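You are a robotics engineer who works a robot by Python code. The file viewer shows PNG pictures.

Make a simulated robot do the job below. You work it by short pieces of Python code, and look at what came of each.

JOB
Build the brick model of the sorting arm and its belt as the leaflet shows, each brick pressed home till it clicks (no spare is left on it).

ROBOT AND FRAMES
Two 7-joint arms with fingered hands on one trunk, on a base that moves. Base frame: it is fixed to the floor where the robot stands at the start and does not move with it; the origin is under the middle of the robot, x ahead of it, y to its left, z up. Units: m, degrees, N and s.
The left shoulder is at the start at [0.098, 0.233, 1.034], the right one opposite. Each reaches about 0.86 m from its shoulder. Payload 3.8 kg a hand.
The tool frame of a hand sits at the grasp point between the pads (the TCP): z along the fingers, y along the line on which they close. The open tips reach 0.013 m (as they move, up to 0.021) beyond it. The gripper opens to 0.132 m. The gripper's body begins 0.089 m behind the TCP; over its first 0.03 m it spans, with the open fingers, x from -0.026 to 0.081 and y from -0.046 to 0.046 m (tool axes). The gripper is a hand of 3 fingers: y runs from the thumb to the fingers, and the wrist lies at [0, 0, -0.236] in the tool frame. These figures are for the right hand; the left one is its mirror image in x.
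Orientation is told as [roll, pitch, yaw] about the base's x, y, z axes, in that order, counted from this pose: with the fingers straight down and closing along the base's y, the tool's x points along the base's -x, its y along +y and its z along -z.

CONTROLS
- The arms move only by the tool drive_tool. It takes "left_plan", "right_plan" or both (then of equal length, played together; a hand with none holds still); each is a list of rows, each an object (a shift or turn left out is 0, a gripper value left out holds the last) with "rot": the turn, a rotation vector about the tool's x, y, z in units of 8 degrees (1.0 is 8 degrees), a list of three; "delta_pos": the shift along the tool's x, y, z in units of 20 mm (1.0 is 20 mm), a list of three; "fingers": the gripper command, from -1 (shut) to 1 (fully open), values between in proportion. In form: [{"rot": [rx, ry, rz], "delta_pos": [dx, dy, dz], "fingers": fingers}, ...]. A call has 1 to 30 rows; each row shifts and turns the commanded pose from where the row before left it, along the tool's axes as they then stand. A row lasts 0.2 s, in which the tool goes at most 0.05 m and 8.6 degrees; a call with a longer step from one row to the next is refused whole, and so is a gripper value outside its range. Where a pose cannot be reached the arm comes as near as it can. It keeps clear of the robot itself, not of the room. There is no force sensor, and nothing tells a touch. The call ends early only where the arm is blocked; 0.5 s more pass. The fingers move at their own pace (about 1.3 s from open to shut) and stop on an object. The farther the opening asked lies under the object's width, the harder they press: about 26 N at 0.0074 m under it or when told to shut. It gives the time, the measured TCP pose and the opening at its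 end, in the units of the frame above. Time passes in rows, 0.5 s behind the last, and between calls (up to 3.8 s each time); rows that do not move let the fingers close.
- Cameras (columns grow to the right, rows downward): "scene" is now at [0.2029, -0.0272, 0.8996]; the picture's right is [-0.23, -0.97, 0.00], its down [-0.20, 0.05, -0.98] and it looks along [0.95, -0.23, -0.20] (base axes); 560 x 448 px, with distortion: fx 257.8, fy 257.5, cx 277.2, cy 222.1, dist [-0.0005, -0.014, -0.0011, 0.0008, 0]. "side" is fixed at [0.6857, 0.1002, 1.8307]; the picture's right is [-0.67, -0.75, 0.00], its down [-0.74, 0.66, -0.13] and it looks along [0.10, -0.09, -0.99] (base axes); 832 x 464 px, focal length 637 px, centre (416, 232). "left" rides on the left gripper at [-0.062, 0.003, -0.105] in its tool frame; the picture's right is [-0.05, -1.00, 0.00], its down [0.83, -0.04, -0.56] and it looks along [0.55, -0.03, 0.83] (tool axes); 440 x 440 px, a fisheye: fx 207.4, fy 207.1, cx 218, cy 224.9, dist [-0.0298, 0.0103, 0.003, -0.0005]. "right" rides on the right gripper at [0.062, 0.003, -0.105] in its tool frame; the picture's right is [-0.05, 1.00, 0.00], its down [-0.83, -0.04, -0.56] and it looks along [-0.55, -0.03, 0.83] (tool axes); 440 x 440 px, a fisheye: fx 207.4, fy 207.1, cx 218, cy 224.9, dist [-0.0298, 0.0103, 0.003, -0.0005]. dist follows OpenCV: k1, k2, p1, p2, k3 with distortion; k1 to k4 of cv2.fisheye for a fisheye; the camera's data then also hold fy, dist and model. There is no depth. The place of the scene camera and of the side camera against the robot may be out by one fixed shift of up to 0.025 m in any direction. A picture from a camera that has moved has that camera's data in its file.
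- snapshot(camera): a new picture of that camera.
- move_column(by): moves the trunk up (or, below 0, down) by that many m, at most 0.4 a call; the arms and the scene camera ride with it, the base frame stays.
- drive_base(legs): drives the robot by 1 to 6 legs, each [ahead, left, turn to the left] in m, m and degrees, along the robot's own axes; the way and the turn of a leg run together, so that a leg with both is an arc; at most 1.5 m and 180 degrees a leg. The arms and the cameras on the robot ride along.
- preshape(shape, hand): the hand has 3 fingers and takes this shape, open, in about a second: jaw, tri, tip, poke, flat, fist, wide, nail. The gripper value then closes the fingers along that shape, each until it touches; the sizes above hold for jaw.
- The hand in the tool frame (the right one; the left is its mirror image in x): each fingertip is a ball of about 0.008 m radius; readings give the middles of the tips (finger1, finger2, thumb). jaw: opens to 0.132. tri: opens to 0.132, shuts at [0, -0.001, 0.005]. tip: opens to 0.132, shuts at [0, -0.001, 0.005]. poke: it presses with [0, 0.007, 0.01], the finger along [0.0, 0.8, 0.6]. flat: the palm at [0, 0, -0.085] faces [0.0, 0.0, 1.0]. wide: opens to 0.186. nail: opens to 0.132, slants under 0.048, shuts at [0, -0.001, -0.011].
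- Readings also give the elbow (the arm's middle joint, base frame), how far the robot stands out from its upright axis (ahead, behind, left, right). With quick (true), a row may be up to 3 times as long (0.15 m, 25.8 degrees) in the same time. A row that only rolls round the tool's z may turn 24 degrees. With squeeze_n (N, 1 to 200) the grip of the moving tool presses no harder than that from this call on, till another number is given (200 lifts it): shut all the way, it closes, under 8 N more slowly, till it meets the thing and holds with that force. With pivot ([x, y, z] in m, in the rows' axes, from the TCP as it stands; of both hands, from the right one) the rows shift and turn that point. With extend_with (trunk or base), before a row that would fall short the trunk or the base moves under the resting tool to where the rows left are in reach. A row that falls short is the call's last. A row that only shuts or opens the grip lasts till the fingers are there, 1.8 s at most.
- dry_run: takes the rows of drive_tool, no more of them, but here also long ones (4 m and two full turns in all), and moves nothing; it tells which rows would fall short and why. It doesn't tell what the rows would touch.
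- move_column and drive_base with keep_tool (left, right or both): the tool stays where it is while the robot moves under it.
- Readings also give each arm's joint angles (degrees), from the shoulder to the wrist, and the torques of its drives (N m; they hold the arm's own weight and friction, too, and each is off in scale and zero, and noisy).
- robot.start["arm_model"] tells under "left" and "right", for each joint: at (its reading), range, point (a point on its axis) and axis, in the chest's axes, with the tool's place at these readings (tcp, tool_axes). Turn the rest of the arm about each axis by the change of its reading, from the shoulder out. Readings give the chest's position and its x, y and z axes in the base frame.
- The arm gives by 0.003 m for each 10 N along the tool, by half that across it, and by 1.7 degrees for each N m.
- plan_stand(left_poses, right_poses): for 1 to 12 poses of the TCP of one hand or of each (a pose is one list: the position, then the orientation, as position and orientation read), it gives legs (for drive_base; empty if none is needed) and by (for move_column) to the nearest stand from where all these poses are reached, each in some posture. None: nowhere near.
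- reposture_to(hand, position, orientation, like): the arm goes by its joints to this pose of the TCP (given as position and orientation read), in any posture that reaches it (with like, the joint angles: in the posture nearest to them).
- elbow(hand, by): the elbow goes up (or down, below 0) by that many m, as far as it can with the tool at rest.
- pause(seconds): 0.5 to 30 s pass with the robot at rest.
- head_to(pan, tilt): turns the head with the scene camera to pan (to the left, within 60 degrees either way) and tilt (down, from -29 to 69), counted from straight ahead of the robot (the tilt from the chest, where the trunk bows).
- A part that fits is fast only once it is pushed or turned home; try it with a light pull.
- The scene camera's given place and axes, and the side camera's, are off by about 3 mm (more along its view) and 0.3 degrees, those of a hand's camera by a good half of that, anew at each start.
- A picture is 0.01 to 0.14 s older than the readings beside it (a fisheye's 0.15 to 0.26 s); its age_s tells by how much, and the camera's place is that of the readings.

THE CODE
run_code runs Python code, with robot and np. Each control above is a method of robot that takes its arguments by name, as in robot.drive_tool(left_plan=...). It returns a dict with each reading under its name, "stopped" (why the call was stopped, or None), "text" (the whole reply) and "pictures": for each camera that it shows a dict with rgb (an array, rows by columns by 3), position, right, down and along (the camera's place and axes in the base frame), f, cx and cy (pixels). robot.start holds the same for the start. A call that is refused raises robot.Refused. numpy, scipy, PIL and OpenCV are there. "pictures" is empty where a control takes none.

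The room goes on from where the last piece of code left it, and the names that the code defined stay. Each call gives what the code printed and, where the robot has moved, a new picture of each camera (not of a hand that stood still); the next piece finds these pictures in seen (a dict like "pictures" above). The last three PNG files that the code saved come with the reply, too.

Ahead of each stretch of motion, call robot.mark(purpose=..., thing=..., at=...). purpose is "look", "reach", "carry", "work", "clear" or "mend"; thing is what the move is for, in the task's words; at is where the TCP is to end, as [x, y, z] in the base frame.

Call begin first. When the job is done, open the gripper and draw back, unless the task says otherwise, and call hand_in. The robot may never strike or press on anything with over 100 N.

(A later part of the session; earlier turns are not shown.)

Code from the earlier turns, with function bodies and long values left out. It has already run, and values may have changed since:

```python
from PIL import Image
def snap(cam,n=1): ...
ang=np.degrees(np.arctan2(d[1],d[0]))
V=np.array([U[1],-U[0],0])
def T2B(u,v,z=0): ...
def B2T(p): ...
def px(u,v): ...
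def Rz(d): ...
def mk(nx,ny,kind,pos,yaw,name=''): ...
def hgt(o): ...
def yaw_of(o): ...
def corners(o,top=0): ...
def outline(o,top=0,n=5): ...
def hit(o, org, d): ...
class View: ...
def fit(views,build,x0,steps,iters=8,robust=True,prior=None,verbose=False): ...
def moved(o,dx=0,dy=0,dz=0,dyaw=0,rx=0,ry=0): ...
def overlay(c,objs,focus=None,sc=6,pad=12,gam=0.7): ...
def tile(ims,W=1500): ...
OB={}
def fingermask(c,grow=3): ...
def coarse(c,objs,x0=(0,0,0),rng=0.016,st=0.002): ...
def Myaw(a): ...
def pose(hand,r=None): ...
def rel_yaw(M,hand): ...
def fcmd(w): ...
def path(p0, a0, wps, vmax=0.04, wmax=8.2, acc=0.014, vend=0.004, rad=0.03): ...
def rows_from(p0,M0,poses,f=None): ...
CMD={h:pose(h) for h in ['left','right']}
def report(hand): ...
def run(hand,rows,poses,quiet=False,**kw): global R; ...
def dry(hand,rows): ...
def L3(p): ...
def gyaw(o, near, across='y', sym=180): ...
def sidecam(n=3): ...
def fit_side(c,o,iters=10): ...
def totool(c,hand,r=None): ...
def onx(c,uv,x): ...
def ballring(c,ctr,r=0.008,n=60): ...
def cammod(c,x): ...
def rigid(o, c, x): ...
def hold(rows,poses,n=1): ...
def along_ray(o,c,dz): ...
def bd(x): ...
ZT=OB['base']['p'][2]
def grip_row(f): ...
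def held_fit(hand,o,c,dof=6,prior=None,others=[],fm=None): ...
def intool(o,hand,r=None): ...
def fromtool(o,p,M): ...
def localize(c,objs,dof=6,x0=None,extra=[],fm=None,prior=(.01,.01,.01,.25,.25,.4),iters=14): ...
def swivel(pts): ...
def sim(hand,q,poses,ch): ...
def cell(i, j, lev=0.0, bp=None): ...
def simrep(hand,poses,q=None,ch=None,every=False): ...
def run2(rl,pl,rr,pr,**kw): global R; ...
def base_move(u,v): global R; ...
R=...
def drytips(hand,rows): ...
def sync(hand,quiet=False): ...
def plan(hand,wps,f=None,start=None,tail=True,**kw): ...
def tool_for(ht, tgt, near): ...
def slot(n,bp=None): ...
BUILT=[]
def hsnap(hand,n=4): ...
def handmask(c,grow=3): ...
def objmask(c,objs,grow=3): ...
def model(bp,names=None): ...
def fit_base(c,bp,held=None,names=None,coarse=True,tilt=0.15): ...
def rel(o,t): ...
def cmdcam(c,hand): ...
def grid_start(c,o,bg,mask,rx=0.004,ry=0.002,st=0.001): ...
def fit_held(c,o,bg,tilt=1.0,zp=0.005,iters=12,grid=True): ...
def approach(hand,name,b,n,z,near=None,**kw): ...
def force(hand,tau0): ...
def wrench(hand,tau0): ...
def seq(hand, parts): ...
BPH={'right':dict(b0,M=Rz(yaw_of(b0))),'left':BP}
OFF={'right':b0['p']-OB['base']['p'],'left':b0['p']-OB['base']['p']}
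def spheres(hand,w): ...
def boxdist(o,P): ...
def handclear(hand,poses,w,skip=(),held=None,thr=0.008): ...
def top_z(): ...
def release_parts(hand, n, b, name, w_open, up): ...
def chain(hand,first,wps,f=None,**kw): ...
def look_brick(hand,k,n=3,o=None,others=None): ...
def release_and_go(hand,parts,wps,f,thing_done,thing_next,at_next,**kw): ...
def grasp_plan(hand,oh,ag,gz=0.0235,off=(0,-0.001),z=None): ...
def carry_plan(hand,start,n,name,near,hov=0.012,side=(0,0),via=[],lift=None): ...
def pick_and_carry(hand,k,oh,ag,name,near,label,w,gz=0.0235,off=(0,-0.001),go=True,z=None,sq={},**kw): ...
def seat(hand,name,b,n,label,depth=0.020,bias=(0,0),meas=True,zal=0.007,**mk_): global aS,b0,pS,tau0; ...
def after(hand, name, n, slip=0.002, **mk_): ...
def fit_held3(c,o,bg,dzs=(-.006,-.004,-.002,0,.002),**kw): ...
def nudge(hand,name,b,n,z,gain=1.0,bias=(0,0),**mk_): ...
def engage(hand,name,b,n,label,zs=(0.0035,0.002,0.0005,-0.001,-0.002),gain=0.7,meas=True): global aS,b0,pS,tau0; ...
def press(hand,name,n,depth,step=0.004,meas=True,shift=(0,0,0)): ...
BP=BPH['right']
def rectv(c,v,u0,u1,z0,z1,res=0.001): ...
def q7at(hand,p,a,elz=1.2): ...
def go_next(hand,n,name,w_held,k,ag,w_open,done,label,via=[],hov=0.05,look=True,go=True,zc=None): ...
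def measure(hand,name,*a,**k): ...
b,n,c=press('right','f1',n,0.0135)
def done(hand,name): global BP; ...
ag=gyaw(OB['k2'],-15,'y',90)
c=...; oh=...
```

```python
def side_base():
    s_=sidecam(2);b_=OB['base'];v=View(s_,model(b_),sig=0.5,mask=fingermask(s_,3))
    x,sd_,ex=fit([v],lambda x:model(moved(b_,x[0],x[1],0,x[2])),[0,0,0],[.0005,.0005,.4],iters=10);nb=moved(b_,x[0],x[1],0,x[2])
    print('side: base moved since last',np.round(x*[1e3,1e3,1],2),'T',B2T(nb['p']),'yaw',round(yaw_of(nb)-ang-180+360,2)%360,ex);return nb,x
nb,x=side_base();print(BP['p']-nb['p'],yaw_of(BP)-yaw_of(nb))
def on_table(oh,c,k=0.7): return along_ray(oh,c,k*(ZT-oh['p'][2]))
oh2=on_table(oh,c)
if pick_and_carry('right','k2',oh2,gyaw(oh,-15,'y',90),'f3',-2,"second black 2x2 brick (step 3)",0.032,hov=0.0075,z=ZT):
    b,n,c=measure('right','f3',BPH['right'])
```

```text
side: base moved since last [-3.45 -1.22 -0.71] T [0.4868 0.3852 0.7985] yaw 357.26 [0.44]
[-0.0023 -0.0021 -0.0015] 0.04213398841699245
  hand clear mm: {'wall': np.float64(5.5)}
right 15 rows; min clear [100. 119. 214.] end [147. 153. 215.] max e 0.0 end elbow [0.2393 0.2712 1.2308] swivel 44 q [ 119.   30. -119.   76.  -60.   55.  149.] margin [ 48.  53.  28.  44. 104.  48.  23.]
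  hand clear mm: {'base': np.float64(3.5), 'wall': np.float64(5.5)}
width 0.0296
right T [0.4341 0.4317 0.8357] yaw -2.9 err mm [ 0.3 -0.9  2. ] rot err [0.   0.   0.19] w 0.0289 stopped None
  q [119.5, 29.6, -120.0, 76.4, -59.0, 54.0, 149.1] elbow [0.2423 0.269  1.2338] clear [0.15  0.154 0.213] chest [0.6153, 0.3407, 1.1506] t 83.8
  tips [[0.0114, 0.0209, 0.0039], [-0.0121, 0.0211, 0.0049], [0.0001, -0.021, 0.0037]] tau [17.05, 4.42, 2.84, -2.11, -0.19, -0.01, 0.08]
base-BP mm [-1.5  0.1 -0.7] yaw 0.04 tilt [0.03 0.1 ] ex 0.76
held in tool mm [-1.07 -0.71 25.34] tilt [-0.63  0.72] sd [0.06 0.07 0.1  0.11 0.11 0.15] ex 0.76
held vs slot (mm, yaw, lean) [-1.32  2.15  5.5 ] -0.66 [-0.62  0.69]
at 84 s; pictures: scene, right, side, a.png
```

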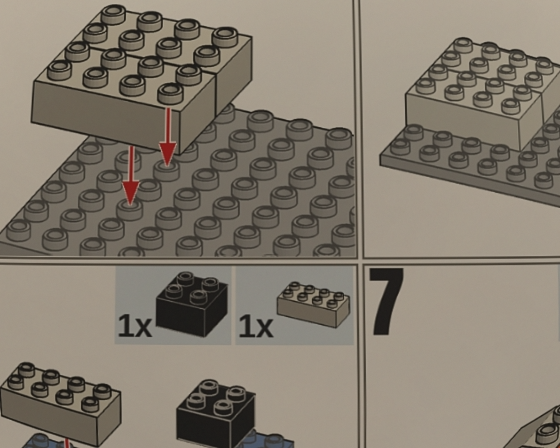

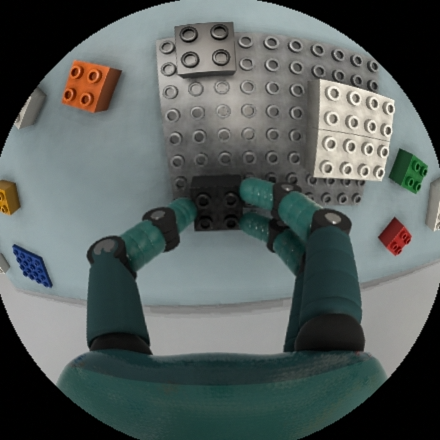

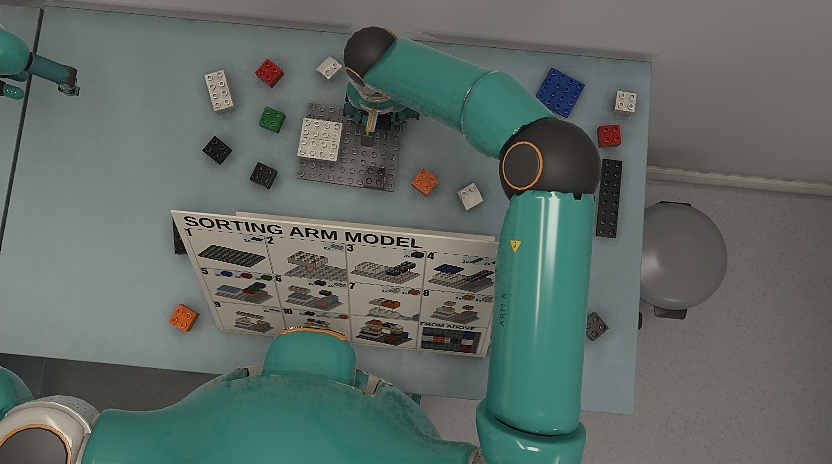

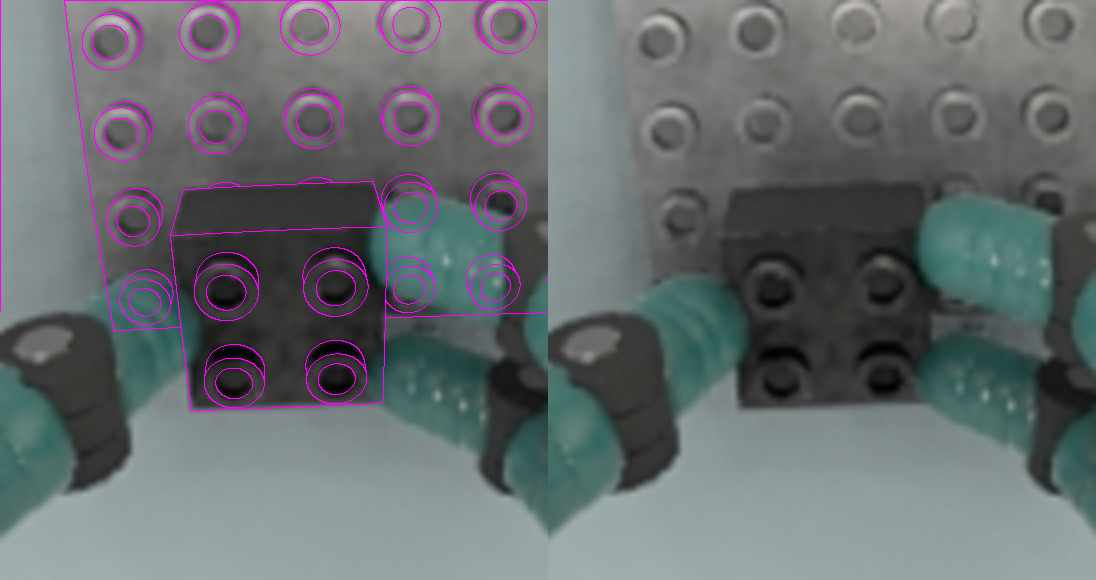

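```python
OB['base']=nb
b,n,c=nudge('right','f3',b,n,0.0052)
```

```text
step [ 1.34 -2.15 -0.3 ] 3 rows
base-BP mm [-2.   0.8  0.1] yaw 0.01 tilt [0.03 0.08] ex 0.76
held in tool mm [-1.14 -0.73 25.44] tilt [-0.58  0.74] sd [0.06 0.07 0.1  0.11 0.11 0.16] ex 0.78
held vs slot (mm, yaw, lean) [0.1  0.93 4.31] -0.08 [-0.68  0.62]
at 85 s; pictures: scene, side, a.png
```

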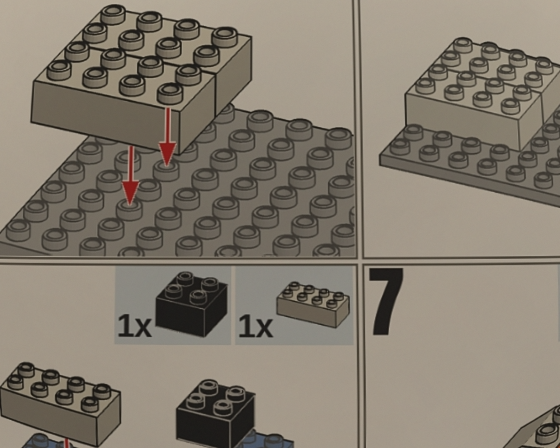

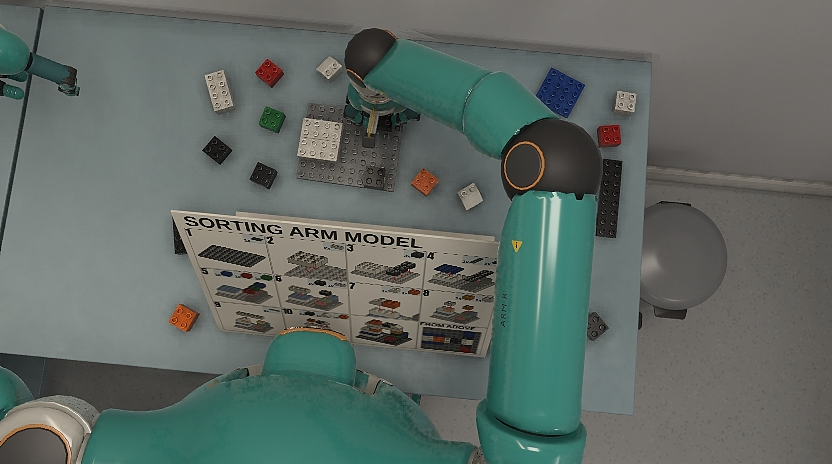

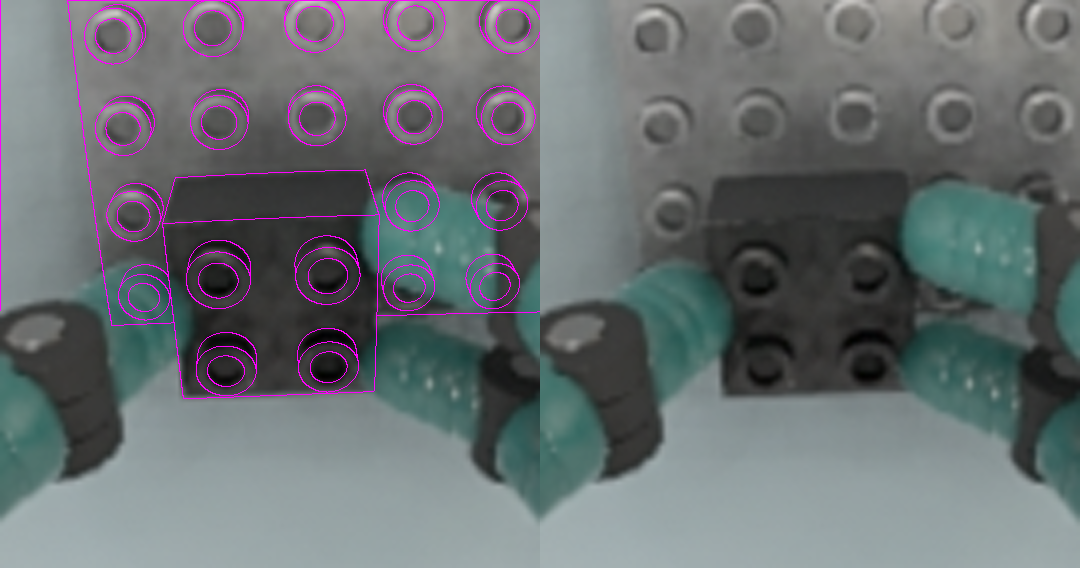

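```python
def relnow(hand,name,b,n): return rel(fromtool(n,*CMD[hand]),slot(name,b))
def seat2(hand,name,b,n,label,depth,gain=0.8,zin=3.45):
    z=relnow(hand,name,b,n)[0][2]/1000
    zs=[max(z,0.0043)]+([z-0.0012] if z>0.0054 else [])+[0.0035,0.002,0.0005,-0.0005]
    b,n,c=engage(hand,name,b,n,label,zs=zs,gain=gain);r_=relnow(hand,name,b,n)
    if r_[0][2]>zin or np.abs(r_[0][:2]).max()>0.6: print('NOT ENTERED?');return b,n,c,False
    b,n,c=press(hand,name,n,depth);return b,n,c,relnow(hand,name,b,n)[0][2]<0.6
b,n,c,ok=seat2('right','f3',b,n,"second black 2x2 brick (step 3)",0.0135,zin=3.0);print(ok)
```

```text
5 rows F(tool) [ 1.7 -3.  -5.1] M [-0.16 -0.4  -0.04] read-cmd [-0.8  2.   4. ]
base-BP mm [-1.3  0.3 -2.5] yaw -0.05 tilt [0.12 0.03] ex 0.75
held in tool mm [-1.17 -0.53 24.8 ] tilt [-0.04  0.31] sd [0.07 0.09 0.12 0.11 0.11 0.18] ex 0.74
held vs slot (mm, yaw, lean) [-0.06 -0.58  2.84] 0.04 [-0.21 -0.02]
arm gave mm [ 0.7 -0.5 -2.7]
5 rows F(tool) [  3.2  -4.2 -22.4] M [-0.28 -0.11 -0.06] read-cmd [-0.1 -0.3 12.2] w 0.0305
base-BP mm [ -2.2   1.3 -10. ] yaw -0.20 tilt [ 0.21 -0.  ] ex 0.76
held in tool mm [-0.55 -0.85 23.14] tilt [-0.65  0.29] sd [0.05 0.05 0.06 0.09 0.1  0.15] ex 0.75
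held vs slot (mm, yaw, lean) [ 0.06  0.24 -0.96] 0.35 [-0.14  0.51]
arm gave mm [ -0.3   0.4 -10.2]
True
at 87 s; pictures: scene, right, side, a.png
```

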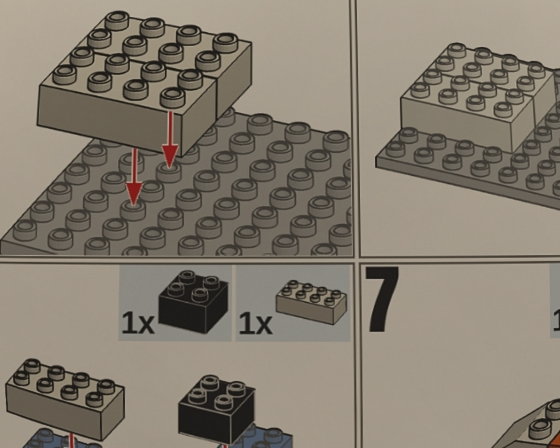

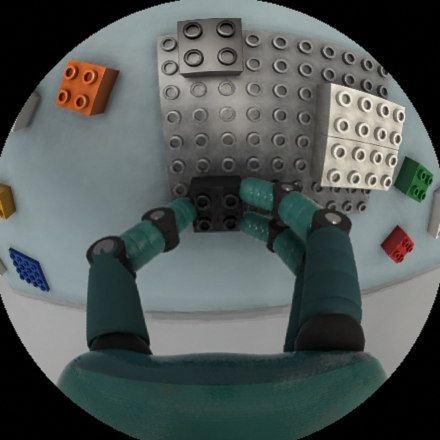

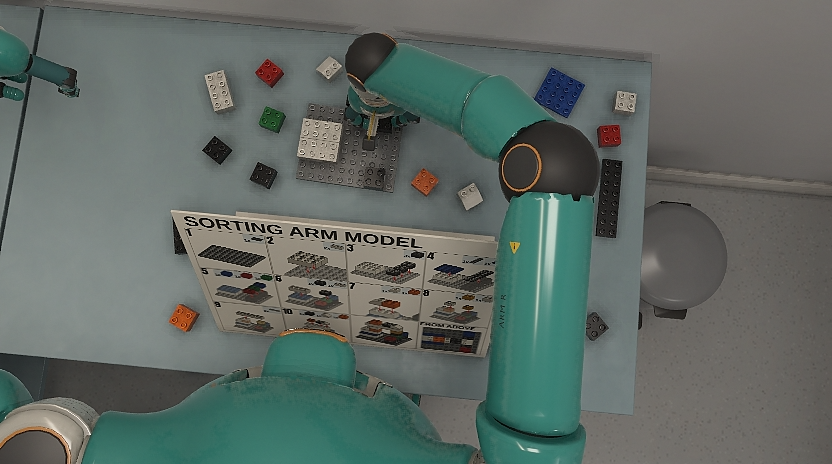

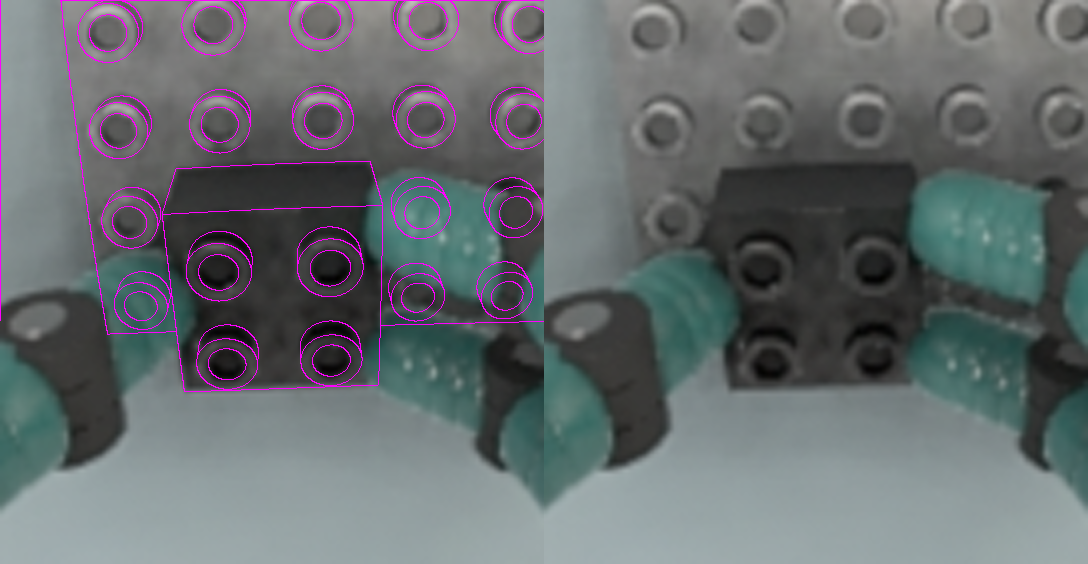

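```python
done('right','f3')
ag=gyaw(OB['k4'],70,'y',90);print(ag)
oh,c=go_next('right',n,'f3',0.032,'k4',ag,0.046,"second black 2x2 brick (step 3)","third black 2x2 brick (step 3)",via=[T2B(0.54,0.40)])
```

```text
70.4867155148709
right 18 rows; min clear [138.  99. 105.] end [138.  99. 105.] max e 0.0 end elbow [0.3596 0.2479 1.2144] swivel 35 q [ 121.    8. -106.   72.  -66.   62.   99.] margin [48. 31. 27. 67. 98. 52. 24.]
  hand clear mm: {'f3': np.float64(7.4)}
right T [0.6188 0.3217 0.8503] yaw 70.4 err mm [ 0.1 -0.2  1.8] rot err [ 0.   -0.2   0.08] w 0.0441 stopped None
  q [121.4, 9.0, -105.5, 73.1, -66.7, 61.8, 100.5] elbow [0.3595 0.2538 1.2166] clear [0.139 0.099 0.104] chest [0.6159, 0.3406, 1.1502] t 91.4
  tips [[0.012, 0.0293, 0.0054], [-0.0121, 0.0312, 0.006], [0.0001, -0.0322, 0.0037]] tau [15.3, 5.88, 3.45, -1.72, -0.13, 0.02, 0.17]
k4 seen-expected mm [ 1.4 -1.6 -5.5] dyaw 0.43 ex [0.77] z 0.793
at 91 s; pictures: scene, right, side, a.png
```

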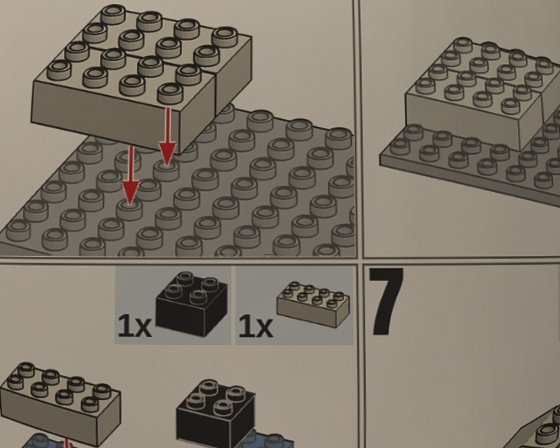

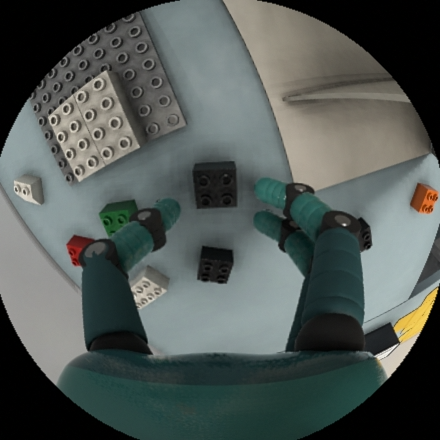

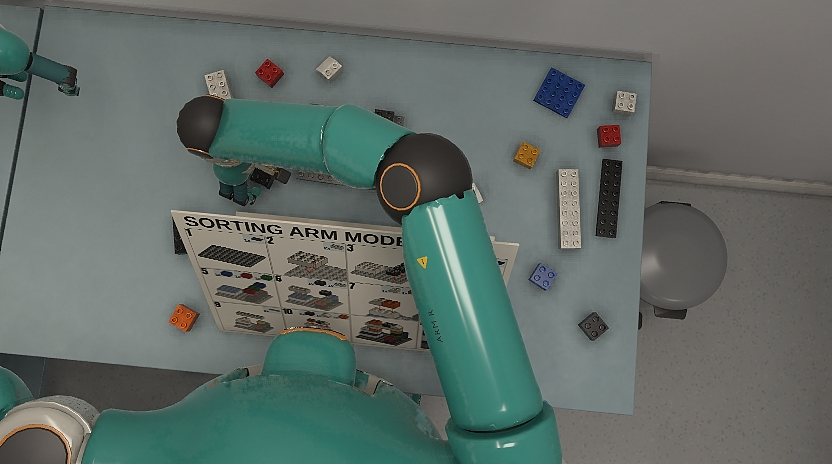

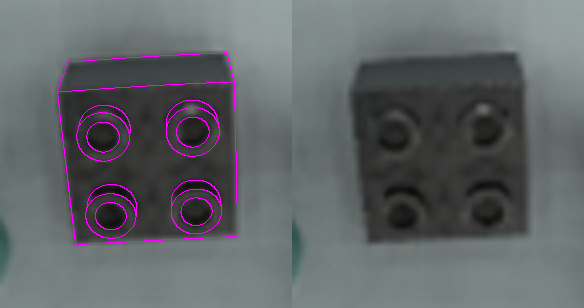

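```python
bb,s1,e1=fit_base(c,BP);print(bb['p'],e1,np.round(np.degrees(bb['M'][:2,2]),2),c['given'])
for k in ['k3','orB','slA']:
    o=moved(OB[k],*OFF['right']);o=moved(o,0,0,-0.003);v=View(c,[o],mask=handmask(c));x,s_,ex=fit([v],lambda x:[moved(o,*x)],[0,0,0,0],[.0004,.0004,.0004,.7],iters=20);print(k,x+[0,0,-.003,0],ex)
```

```text
[ 0.9467 -0.0014  0.7948] 0.86 [-0.07  0.11] [-0.0007 -0.      0.0014  0.03   -0.1574 -0.1805]
k3 [ 0.0013 -0.002  -0.0054 -0.4191] [0.83]
orB [ 0.0016 -0.0031 -0.0042 -0.1311] [0.82]
slA [-0.0027  0.0035 -0.0004  0.1293] [0.75]
at 91 s; pictures: none, as the robot has not moved
```

```python
oh2=along_ray(oh,c,0.0025)
if pick_and_carry('right','k4',oh2,gyaw(oh,70,'y',90),'f2',-2,"third black 2x2 brick (step 3)",0.032,hov=0.007,z=0.796,gz=0.023):
    b,n,c=measure('right','f2',BPH['right'])
```

```text
hand clear mm: {'leaf': np.float64(19.6)}
right 21 rows; min clear [122.  88. 105.] end [168. 140. 165.] max e 0.0 end elbow [0.2347 0.2644 1.2574] swivel 47 q [ 123.   32. -122.   90.  -63.   48.  159.] margin [43. 30. 25. 53. 96. 52. 13.]
  hand clear mm: {'base': np.float64(3.0)}
width 0.027
right T [0.4351 0.3808 0.8323] yaw -2.4 err mm [-0.7 -0.4 -0.6] rot err [-0.2  0.2 -0.3] w 0.0274 stopped None
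  q [123.7, 31.2, -123.4, 89.6, -61.6, 47.4, 157.8] elbow [0.2387 0.2633 1.2593] clear [0.171 0.14  0.165] chest [0.615, 0.3407, 1.1514] t 97.3
  tips [[0.0114, 0.0213, 0.0053], [-0.0129, 0.0207, 0.0041], [-0.0003, -0.0215, 0.003]] tau [16.3, 5.34, 2.8, -2.12, -0.13, 0.07, 0.13]
base-BP mm [0.6 0.3 0.7] yaw -0.69 tilt [0.12 0.31] ex 0.74
held in tool mm [-0.99 -0.36 20.67] tilt [0.13 0.56] sd [0.07 0.08 0.11 0.11 0.19 0.13] ex 0.71
held vs slot (mm, yaw, lean) [0.1  1.42 7.72] 0.41 [-0.27  0.02]
at 97 s; pictures: scene, right, side, a.png
```

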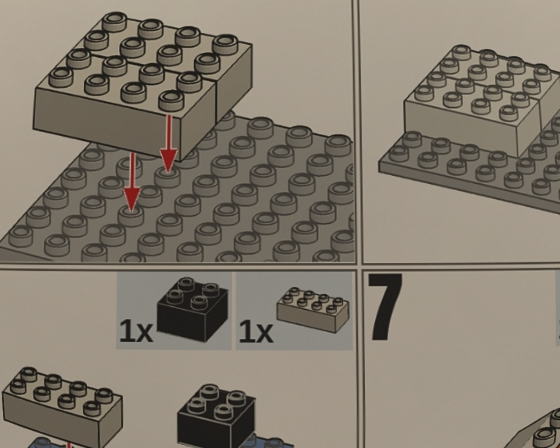

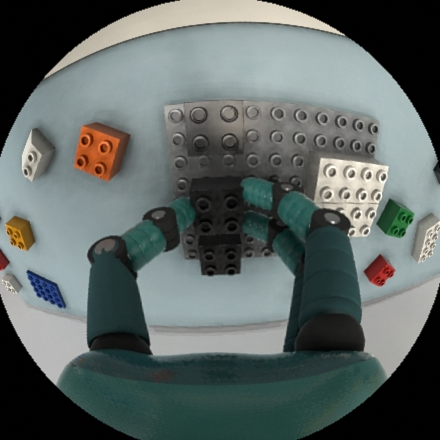

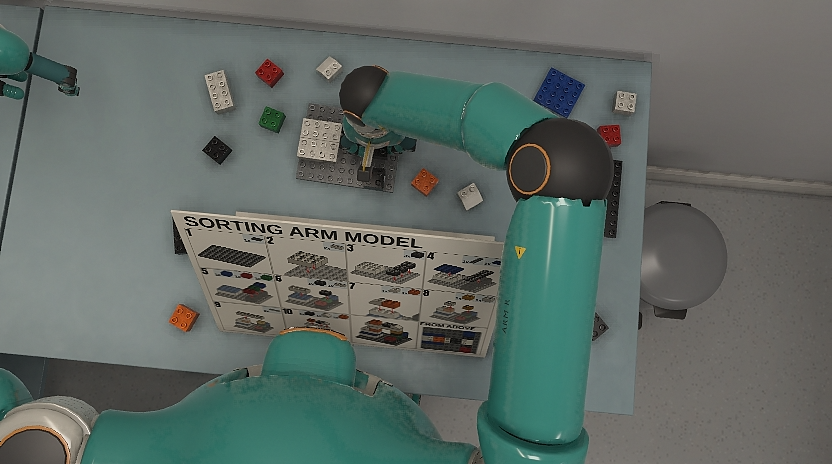

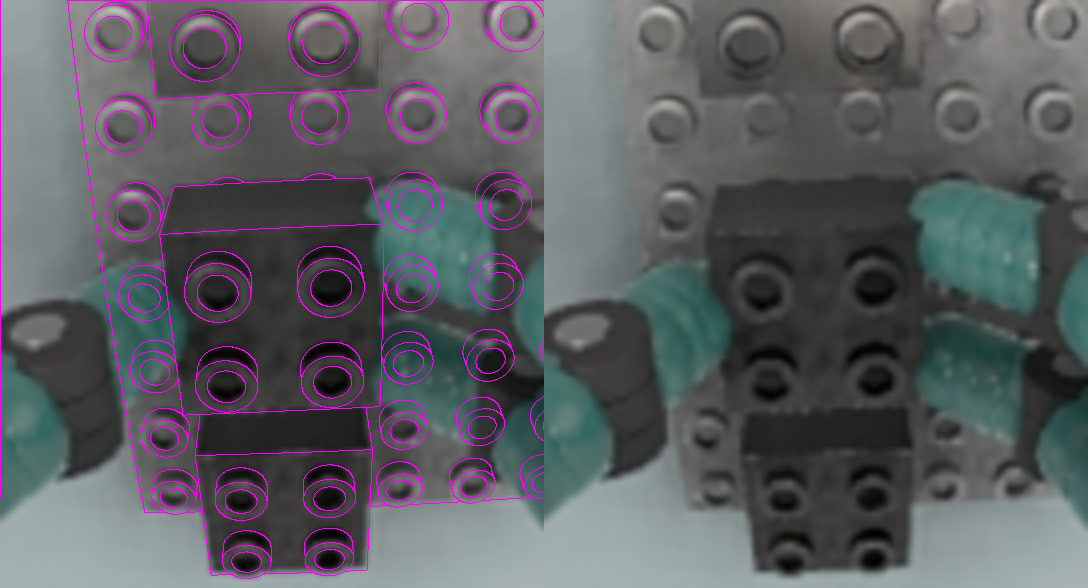

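```python
b,n,c=nudge('right','f2',b,n,0.0055,bias=(0,0.0002))
r_=relnow('right','f2',b,n)
if np.abs(r_[0][:2]).max()<1.0:
    z=r_[0][2]/1000
    b,n,c=engage('right','f2',b,n,"third black 2x2 brick (step 3)",zs=[max(z,0.0043),0.0035,0.002,0.0005,-0.001,-0.0015],gain=0.6)
```

```text
step [-0.08 -1.2  -2.22] 3 rows
base-BP mm [0.7 0.5 0.7] yaw -0.60 tilt [0.15 0.29] ex 0.75
held in tool mm [-0.75 -0.41 20.12] tilt [0.37 0.54] sd [0.08 0.09 0.12 0.11 0.19 0.13] ex 0.69
held vs slot (mm, yaw, lean) [0.2  0.   6.01] -0.14 [-0.25 -0.24]
6 rows F(tool) [ 1.1 -1.5 -8.7] M [0.04 0.12 0.05] read-cmd [0.8 0.4 3.7]
base-BP mm [ 0.   0.4 -3.5] yaw -0.54 tilt [0.24 0.23] ex 0.76
held in tool mm [-0.62 -0.55 19.41] tilt [0.51 0.59] sd [0.08 0.08 0.11 0.11 0.19 0.13] ex 0.66
held vs slot (mm, yaw, lean) [-0.28  0.18  3.42] -0.03 [-0.26 -0.49]
arm gave mm [-0.6 -0.  -4.2]
at 100 s; pictures: scene, right, side, a.png
```

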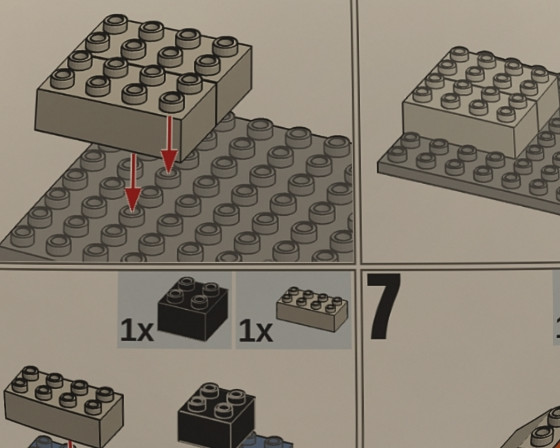

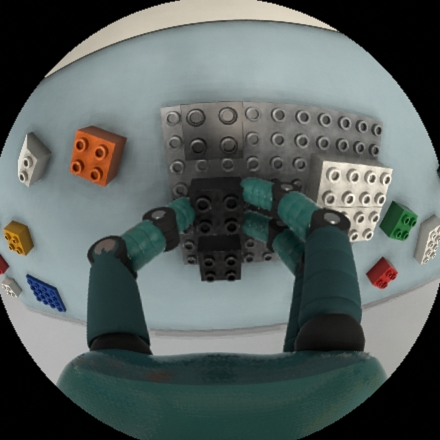

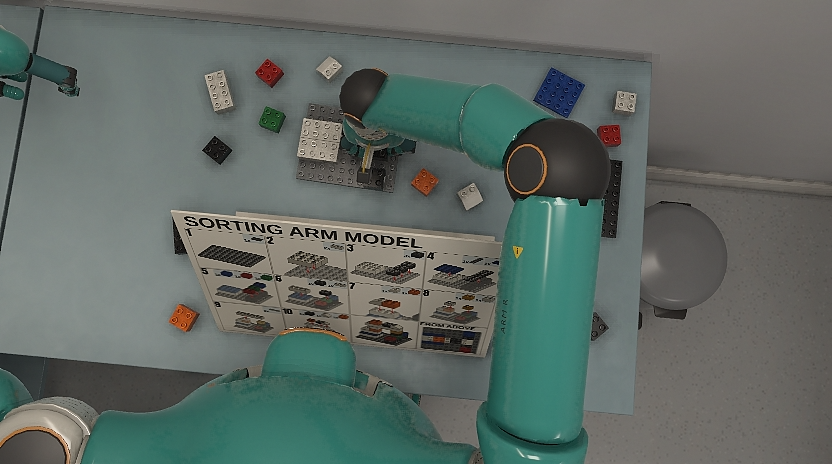

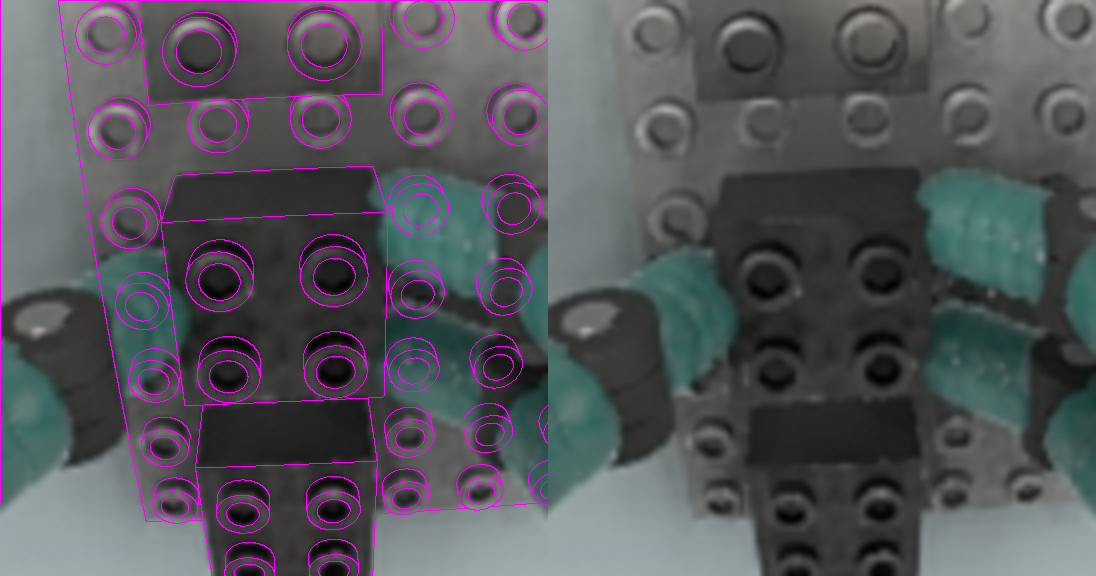

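```python
b,n,c=press('right','f2',n,0.012)
```

```text
4 rows F(tool) [  2.8  -3.6 -20.1] M [-0.03  0.11  0.06] read-cmd [ 0.4  0.3 12.2] w 0.029
base-BP mm [ -0.3   0.3 -10.2] yaw -0.52 tilt [0.35 0.14] ex 0.76
held in tool mm [-0.53 -1.04 18.51] tilt [0.72 0.13] sd [0.07 0.08 0.11 0.11 0.18 0.13] ex 0.68
held vs slot (mm, yaw, lean) [-0.14  0.12  0.42] -0.21 [ 0.24 -0.83]
arm gave mm [ -0.9  -0.2 -10.9]
at 101 s; pictures: scene, right, side, a.png
```

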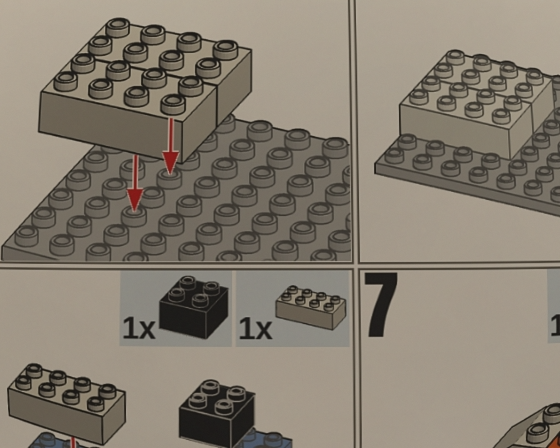

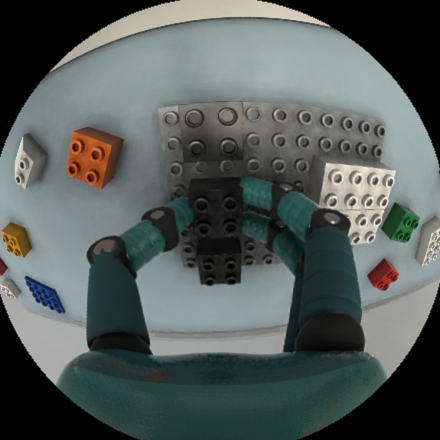

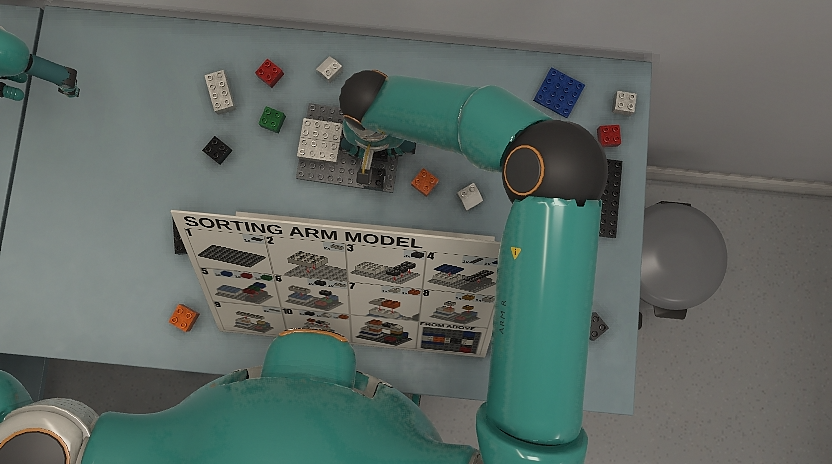

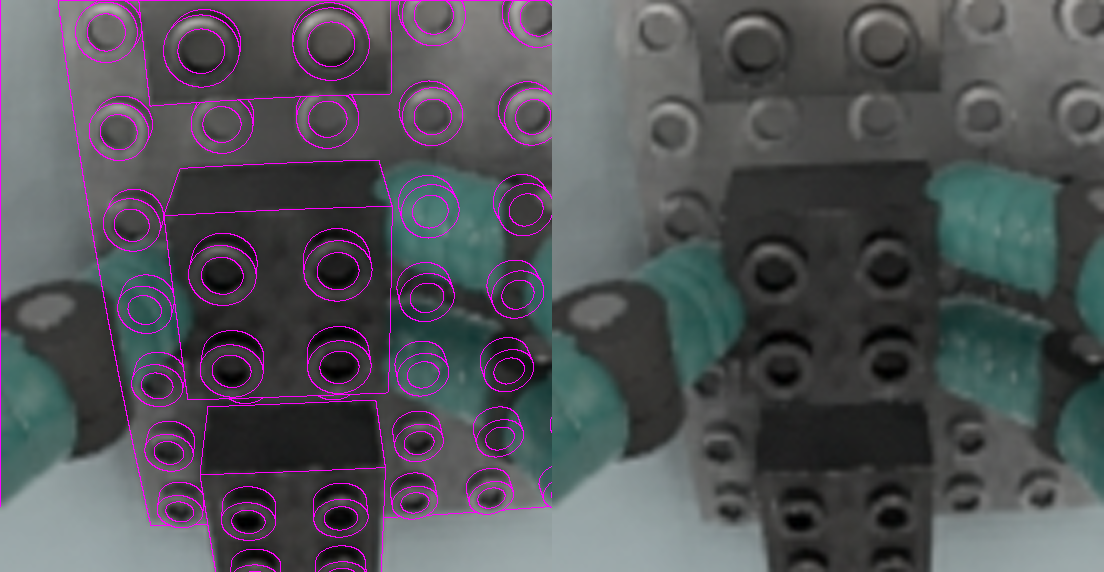

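```python
def zonly(c,b,name,names=None):
    t=slot(name,b);bg=model(b,[k for k in (BUILT if names is None else names) if k!=name]);v=View(c,[t],mask=handmask(c,2))
    x,s_,ex=fit([v],lambda x:[dict(t,p=t['p']+b['M'][:,2]*x[0])]+bg,[0],[.0004],iters=10);return round(x[0]*1000,2),ex[0]
print('z on grid before',zonly(c,b,'f2'))
p,M=CMD['right'];a=rel_yaw(M,'right');p0=np.r_[p[:2],slot('f2',BPH['right'])['p'][2]+0.0198];p1=p0+[0,0,0.0037]
robot.mark(purpose="mend",thing="third black 2x2 brick (step 3): grip it higher",at=L3(p1))
rows,poses=seq('right',[('m',[(p0,a)],dict(vmax=0.01,acc=0.01,vend=0.006,tail=False)),('g',fcmd(0.04)),('m',[(p1,a)],dict(vmax=0.005,tail=False)),('g',-1)]);run('right',rows,poses,quiet=True)
pS=p1.copy();n=dict(n,p=np.r_[n['p'][:2],0.0235])
robot.mark(purpose="work",thing="press home: third black 2x2 brick (step 3)",at=L3(p1))
b,n,c=press('right','f2',n,0.0135);print('z on grid after',zonly(c,b,'f2'))
```

```text
z on grid before (np.float64(0.05), np.float64(0.66))
5 rows F(tool) [  4.7  -1.5 -27.4] M [0.44 0.52 0.11] read-cmd [ 0.6  0.4 12.9] w 0.0303
base-BP mm [ -1.   -0.  -11.1] yaw -0.69 tilt [ 0.48 -0.07] ex 0.75
held in tool mm [-0.33 -1.74 21.53] tilt [ 0.28 -0.01] sd [0.08 0.08 0.11 0.13 0.21 0.15] ex 0.58
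held vs slot (mm, yaw, lean) [-0.19  0.28  0.03] -0.08 [ 0.34 -0.64]
arm gave mm [ -1.7  -0.5 -11.8]
z on grid after (np.float64(0.11), np.float64(0.55))
at 105 s; pictures: scene, side, a.png
```

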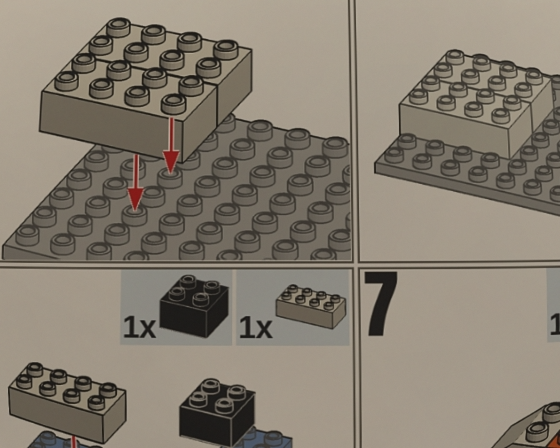

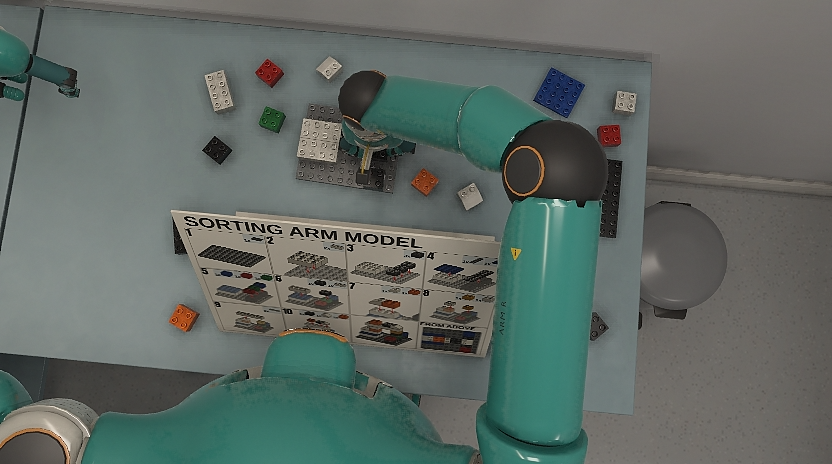

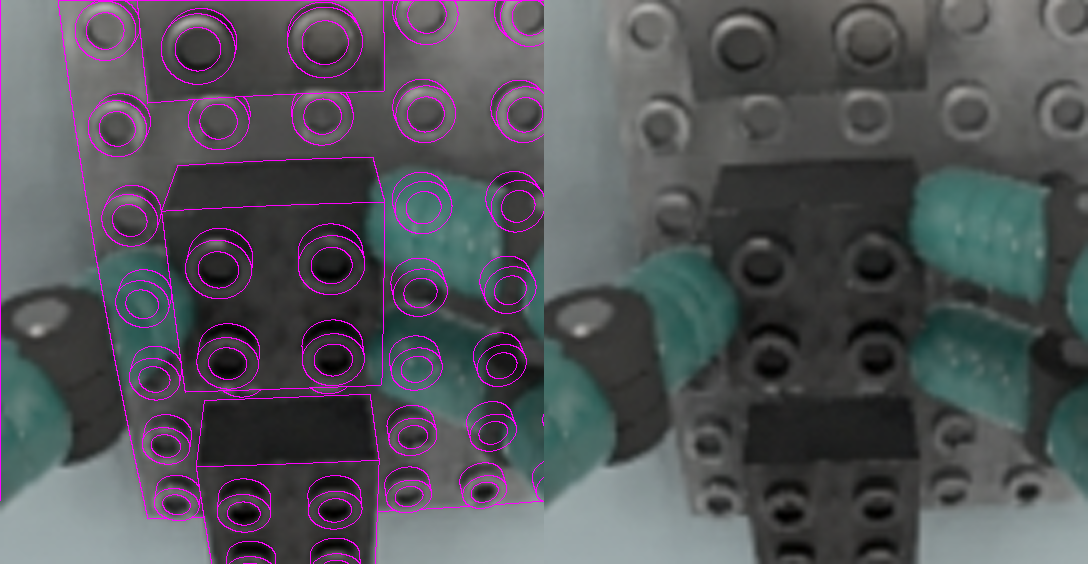

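```python
done('right','f2')
OFF['right']=np.array([-0.0015,0.0,0])
ag=gyaw(OB['kpl'],-2,'y');print(ag)
oh,c=go_next('right',n,'f2',0.032,'kpl',ag,0.044,"third black 2x2 brick (step 3)","black 2x8 plate (step 4)",hov=0.046)
```

```text
-1.8269429962455632
right 18 rows; min clear [164. 132. 141.] end [263. 216. 219.] max e 0.0 end elbow [-0.0141  0.1214  1.2738] swivel 45 q [ 124.   83. -141.  101.  -70.   48.  117.] margin [42. 53.  6. 36. 93. 66. 13.]
  hand clear mm: {'f2': np.float64(7.4)}
right T [0.0569 0.3378 0.8448] yaw -1.9 err mm [-0.5  0.7  0.3] rot err [-0.3  -0.2   0.07] w 0.0444 stopped None
  q [117.9, 89.8, -126.7, 104.0, -76.8, 54.9, 119.8] elbow [-0.0346  0.1061  1.247 ] clear [0.257 0.218 0.22 ] chest [0.618, 0.3367, 1.1437] t 109.4
  tips [[0.0113, 0.0304, 0.006], [-0.012, 0.0305, 0.0054], [0.0008, -0.0309, 0.0037]] tau [10.19, 0.33, 3.48, -0.77, -0.22, -0.04, 0.13]
kpl seen-expected mm [-0.6 -0.3 -2.2] dyaw -0.19 ex [0.4] z 0.7963
at 109 s; pictures: scene, right, side, a.png
```

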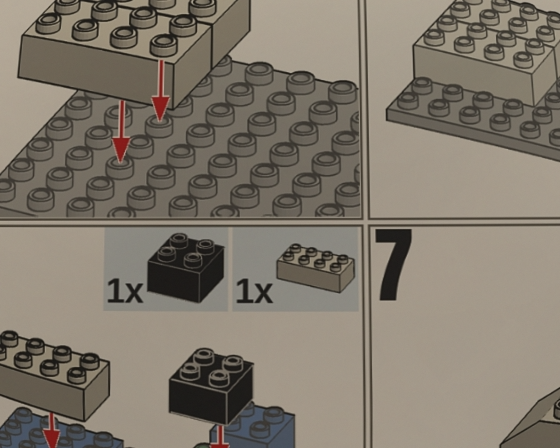

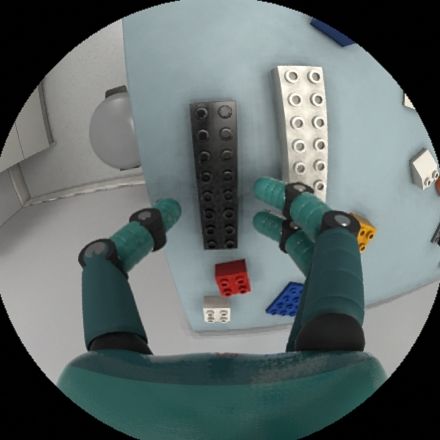

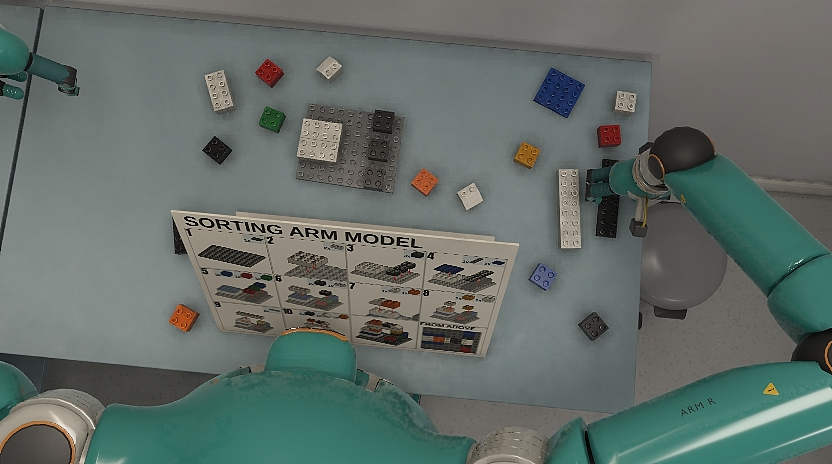

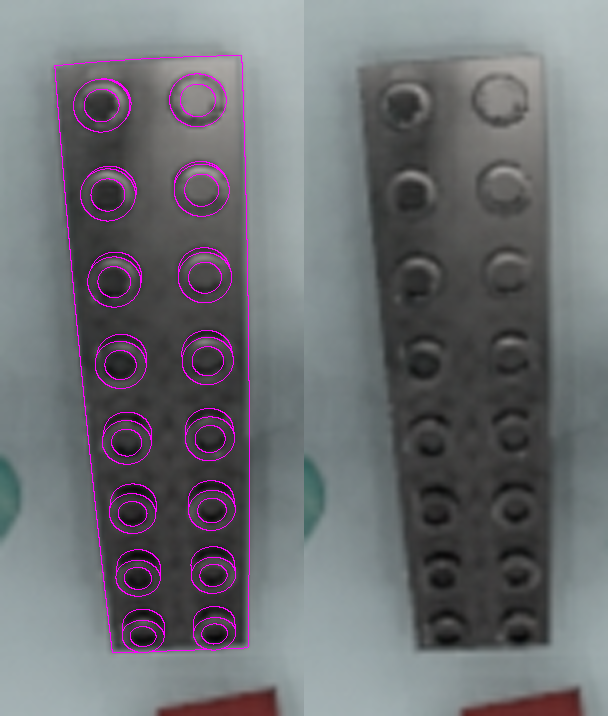

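```python
def head_gap():
    s_=snap('scene',1);q=B2T(s_['position']);nrm=np.array([-0.267,0.15])/np.hypot(.267,.15);return round(float(np.array([q[1]-0.0665,q[2]-0.803])@nrm),3)
print('head camera to leaflet',head_gap())
oh2=on_table(oh,c);ag=gyaw(oh,-2,'y');M=Myaw(ag);g=np.r_[oh2['p'][:2],ZT+0.0125]-M@[0,-0.001,0]
rows,poses=seq('right',[('m',[(g,ag)],dict(vmax=0.012,acc=0.006,vend=0.0015))]);handclear('right',poses,0.044,skip=['kpl'])
tau0=np.array(R['right_joint torques'])
robot.mark(purpose="reach",thing="black 2x8 plate (step 4)",at=L3(g));run('right',rows,poses);print(wrench('right',tau0))
c=hsnap('right',3);v=View(c,[oh2],mask=handmask(c));x,s_,ex=fit([v],lambda x:[moved(oh2,*x)],[0,0,-.002,0],[.0004,.0004,.0004,.5],iters=20);o1=moved(oh2,*x);print(x,ex,M.T@(o1['p']-g))
Image.fromarray(tile(list(overlay(c,[o1],sc=4,pad=40)))).save('a.png')
```

```text
head camera to leaflet 0.054
  hand clear mm: {'w28': np.float64(-0.6)}
right T [0.0579 0.3386 0.8136] yaw -1.9 err mm [ 1.1 -0.1  2.6] rot err [-0.3  -0.3  -0.12] w 0.045 stopped None
  q [114.0, 86.7, -127.9, 102.6, -77.6, 49.6, 120.7] elbow [-0.0299  0.1191  1.2367] clear [0.251 0.215 0.22 ] chest [0.6182, 0.3366, 1.1439] t 110.7
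  tips [[0.0113, 0.0304, 0.006], [-0.012, 0.0305, 0.0054], [0.0008, -0.0309, 0.0037]] tau [8.63, 0.36, 2.53, -0.34, -0.18, 0.0, 0.12]
F(tool) [-0.9  0.2 -3.5] M [0.09 0.14 0.01]
[ 0.0007 -0.0001 -0.0027 -0.0549] [0.42] [-0.0006 -0.0006  0.0158]
at 111 s; pictures: scene, right, side, a.png
```

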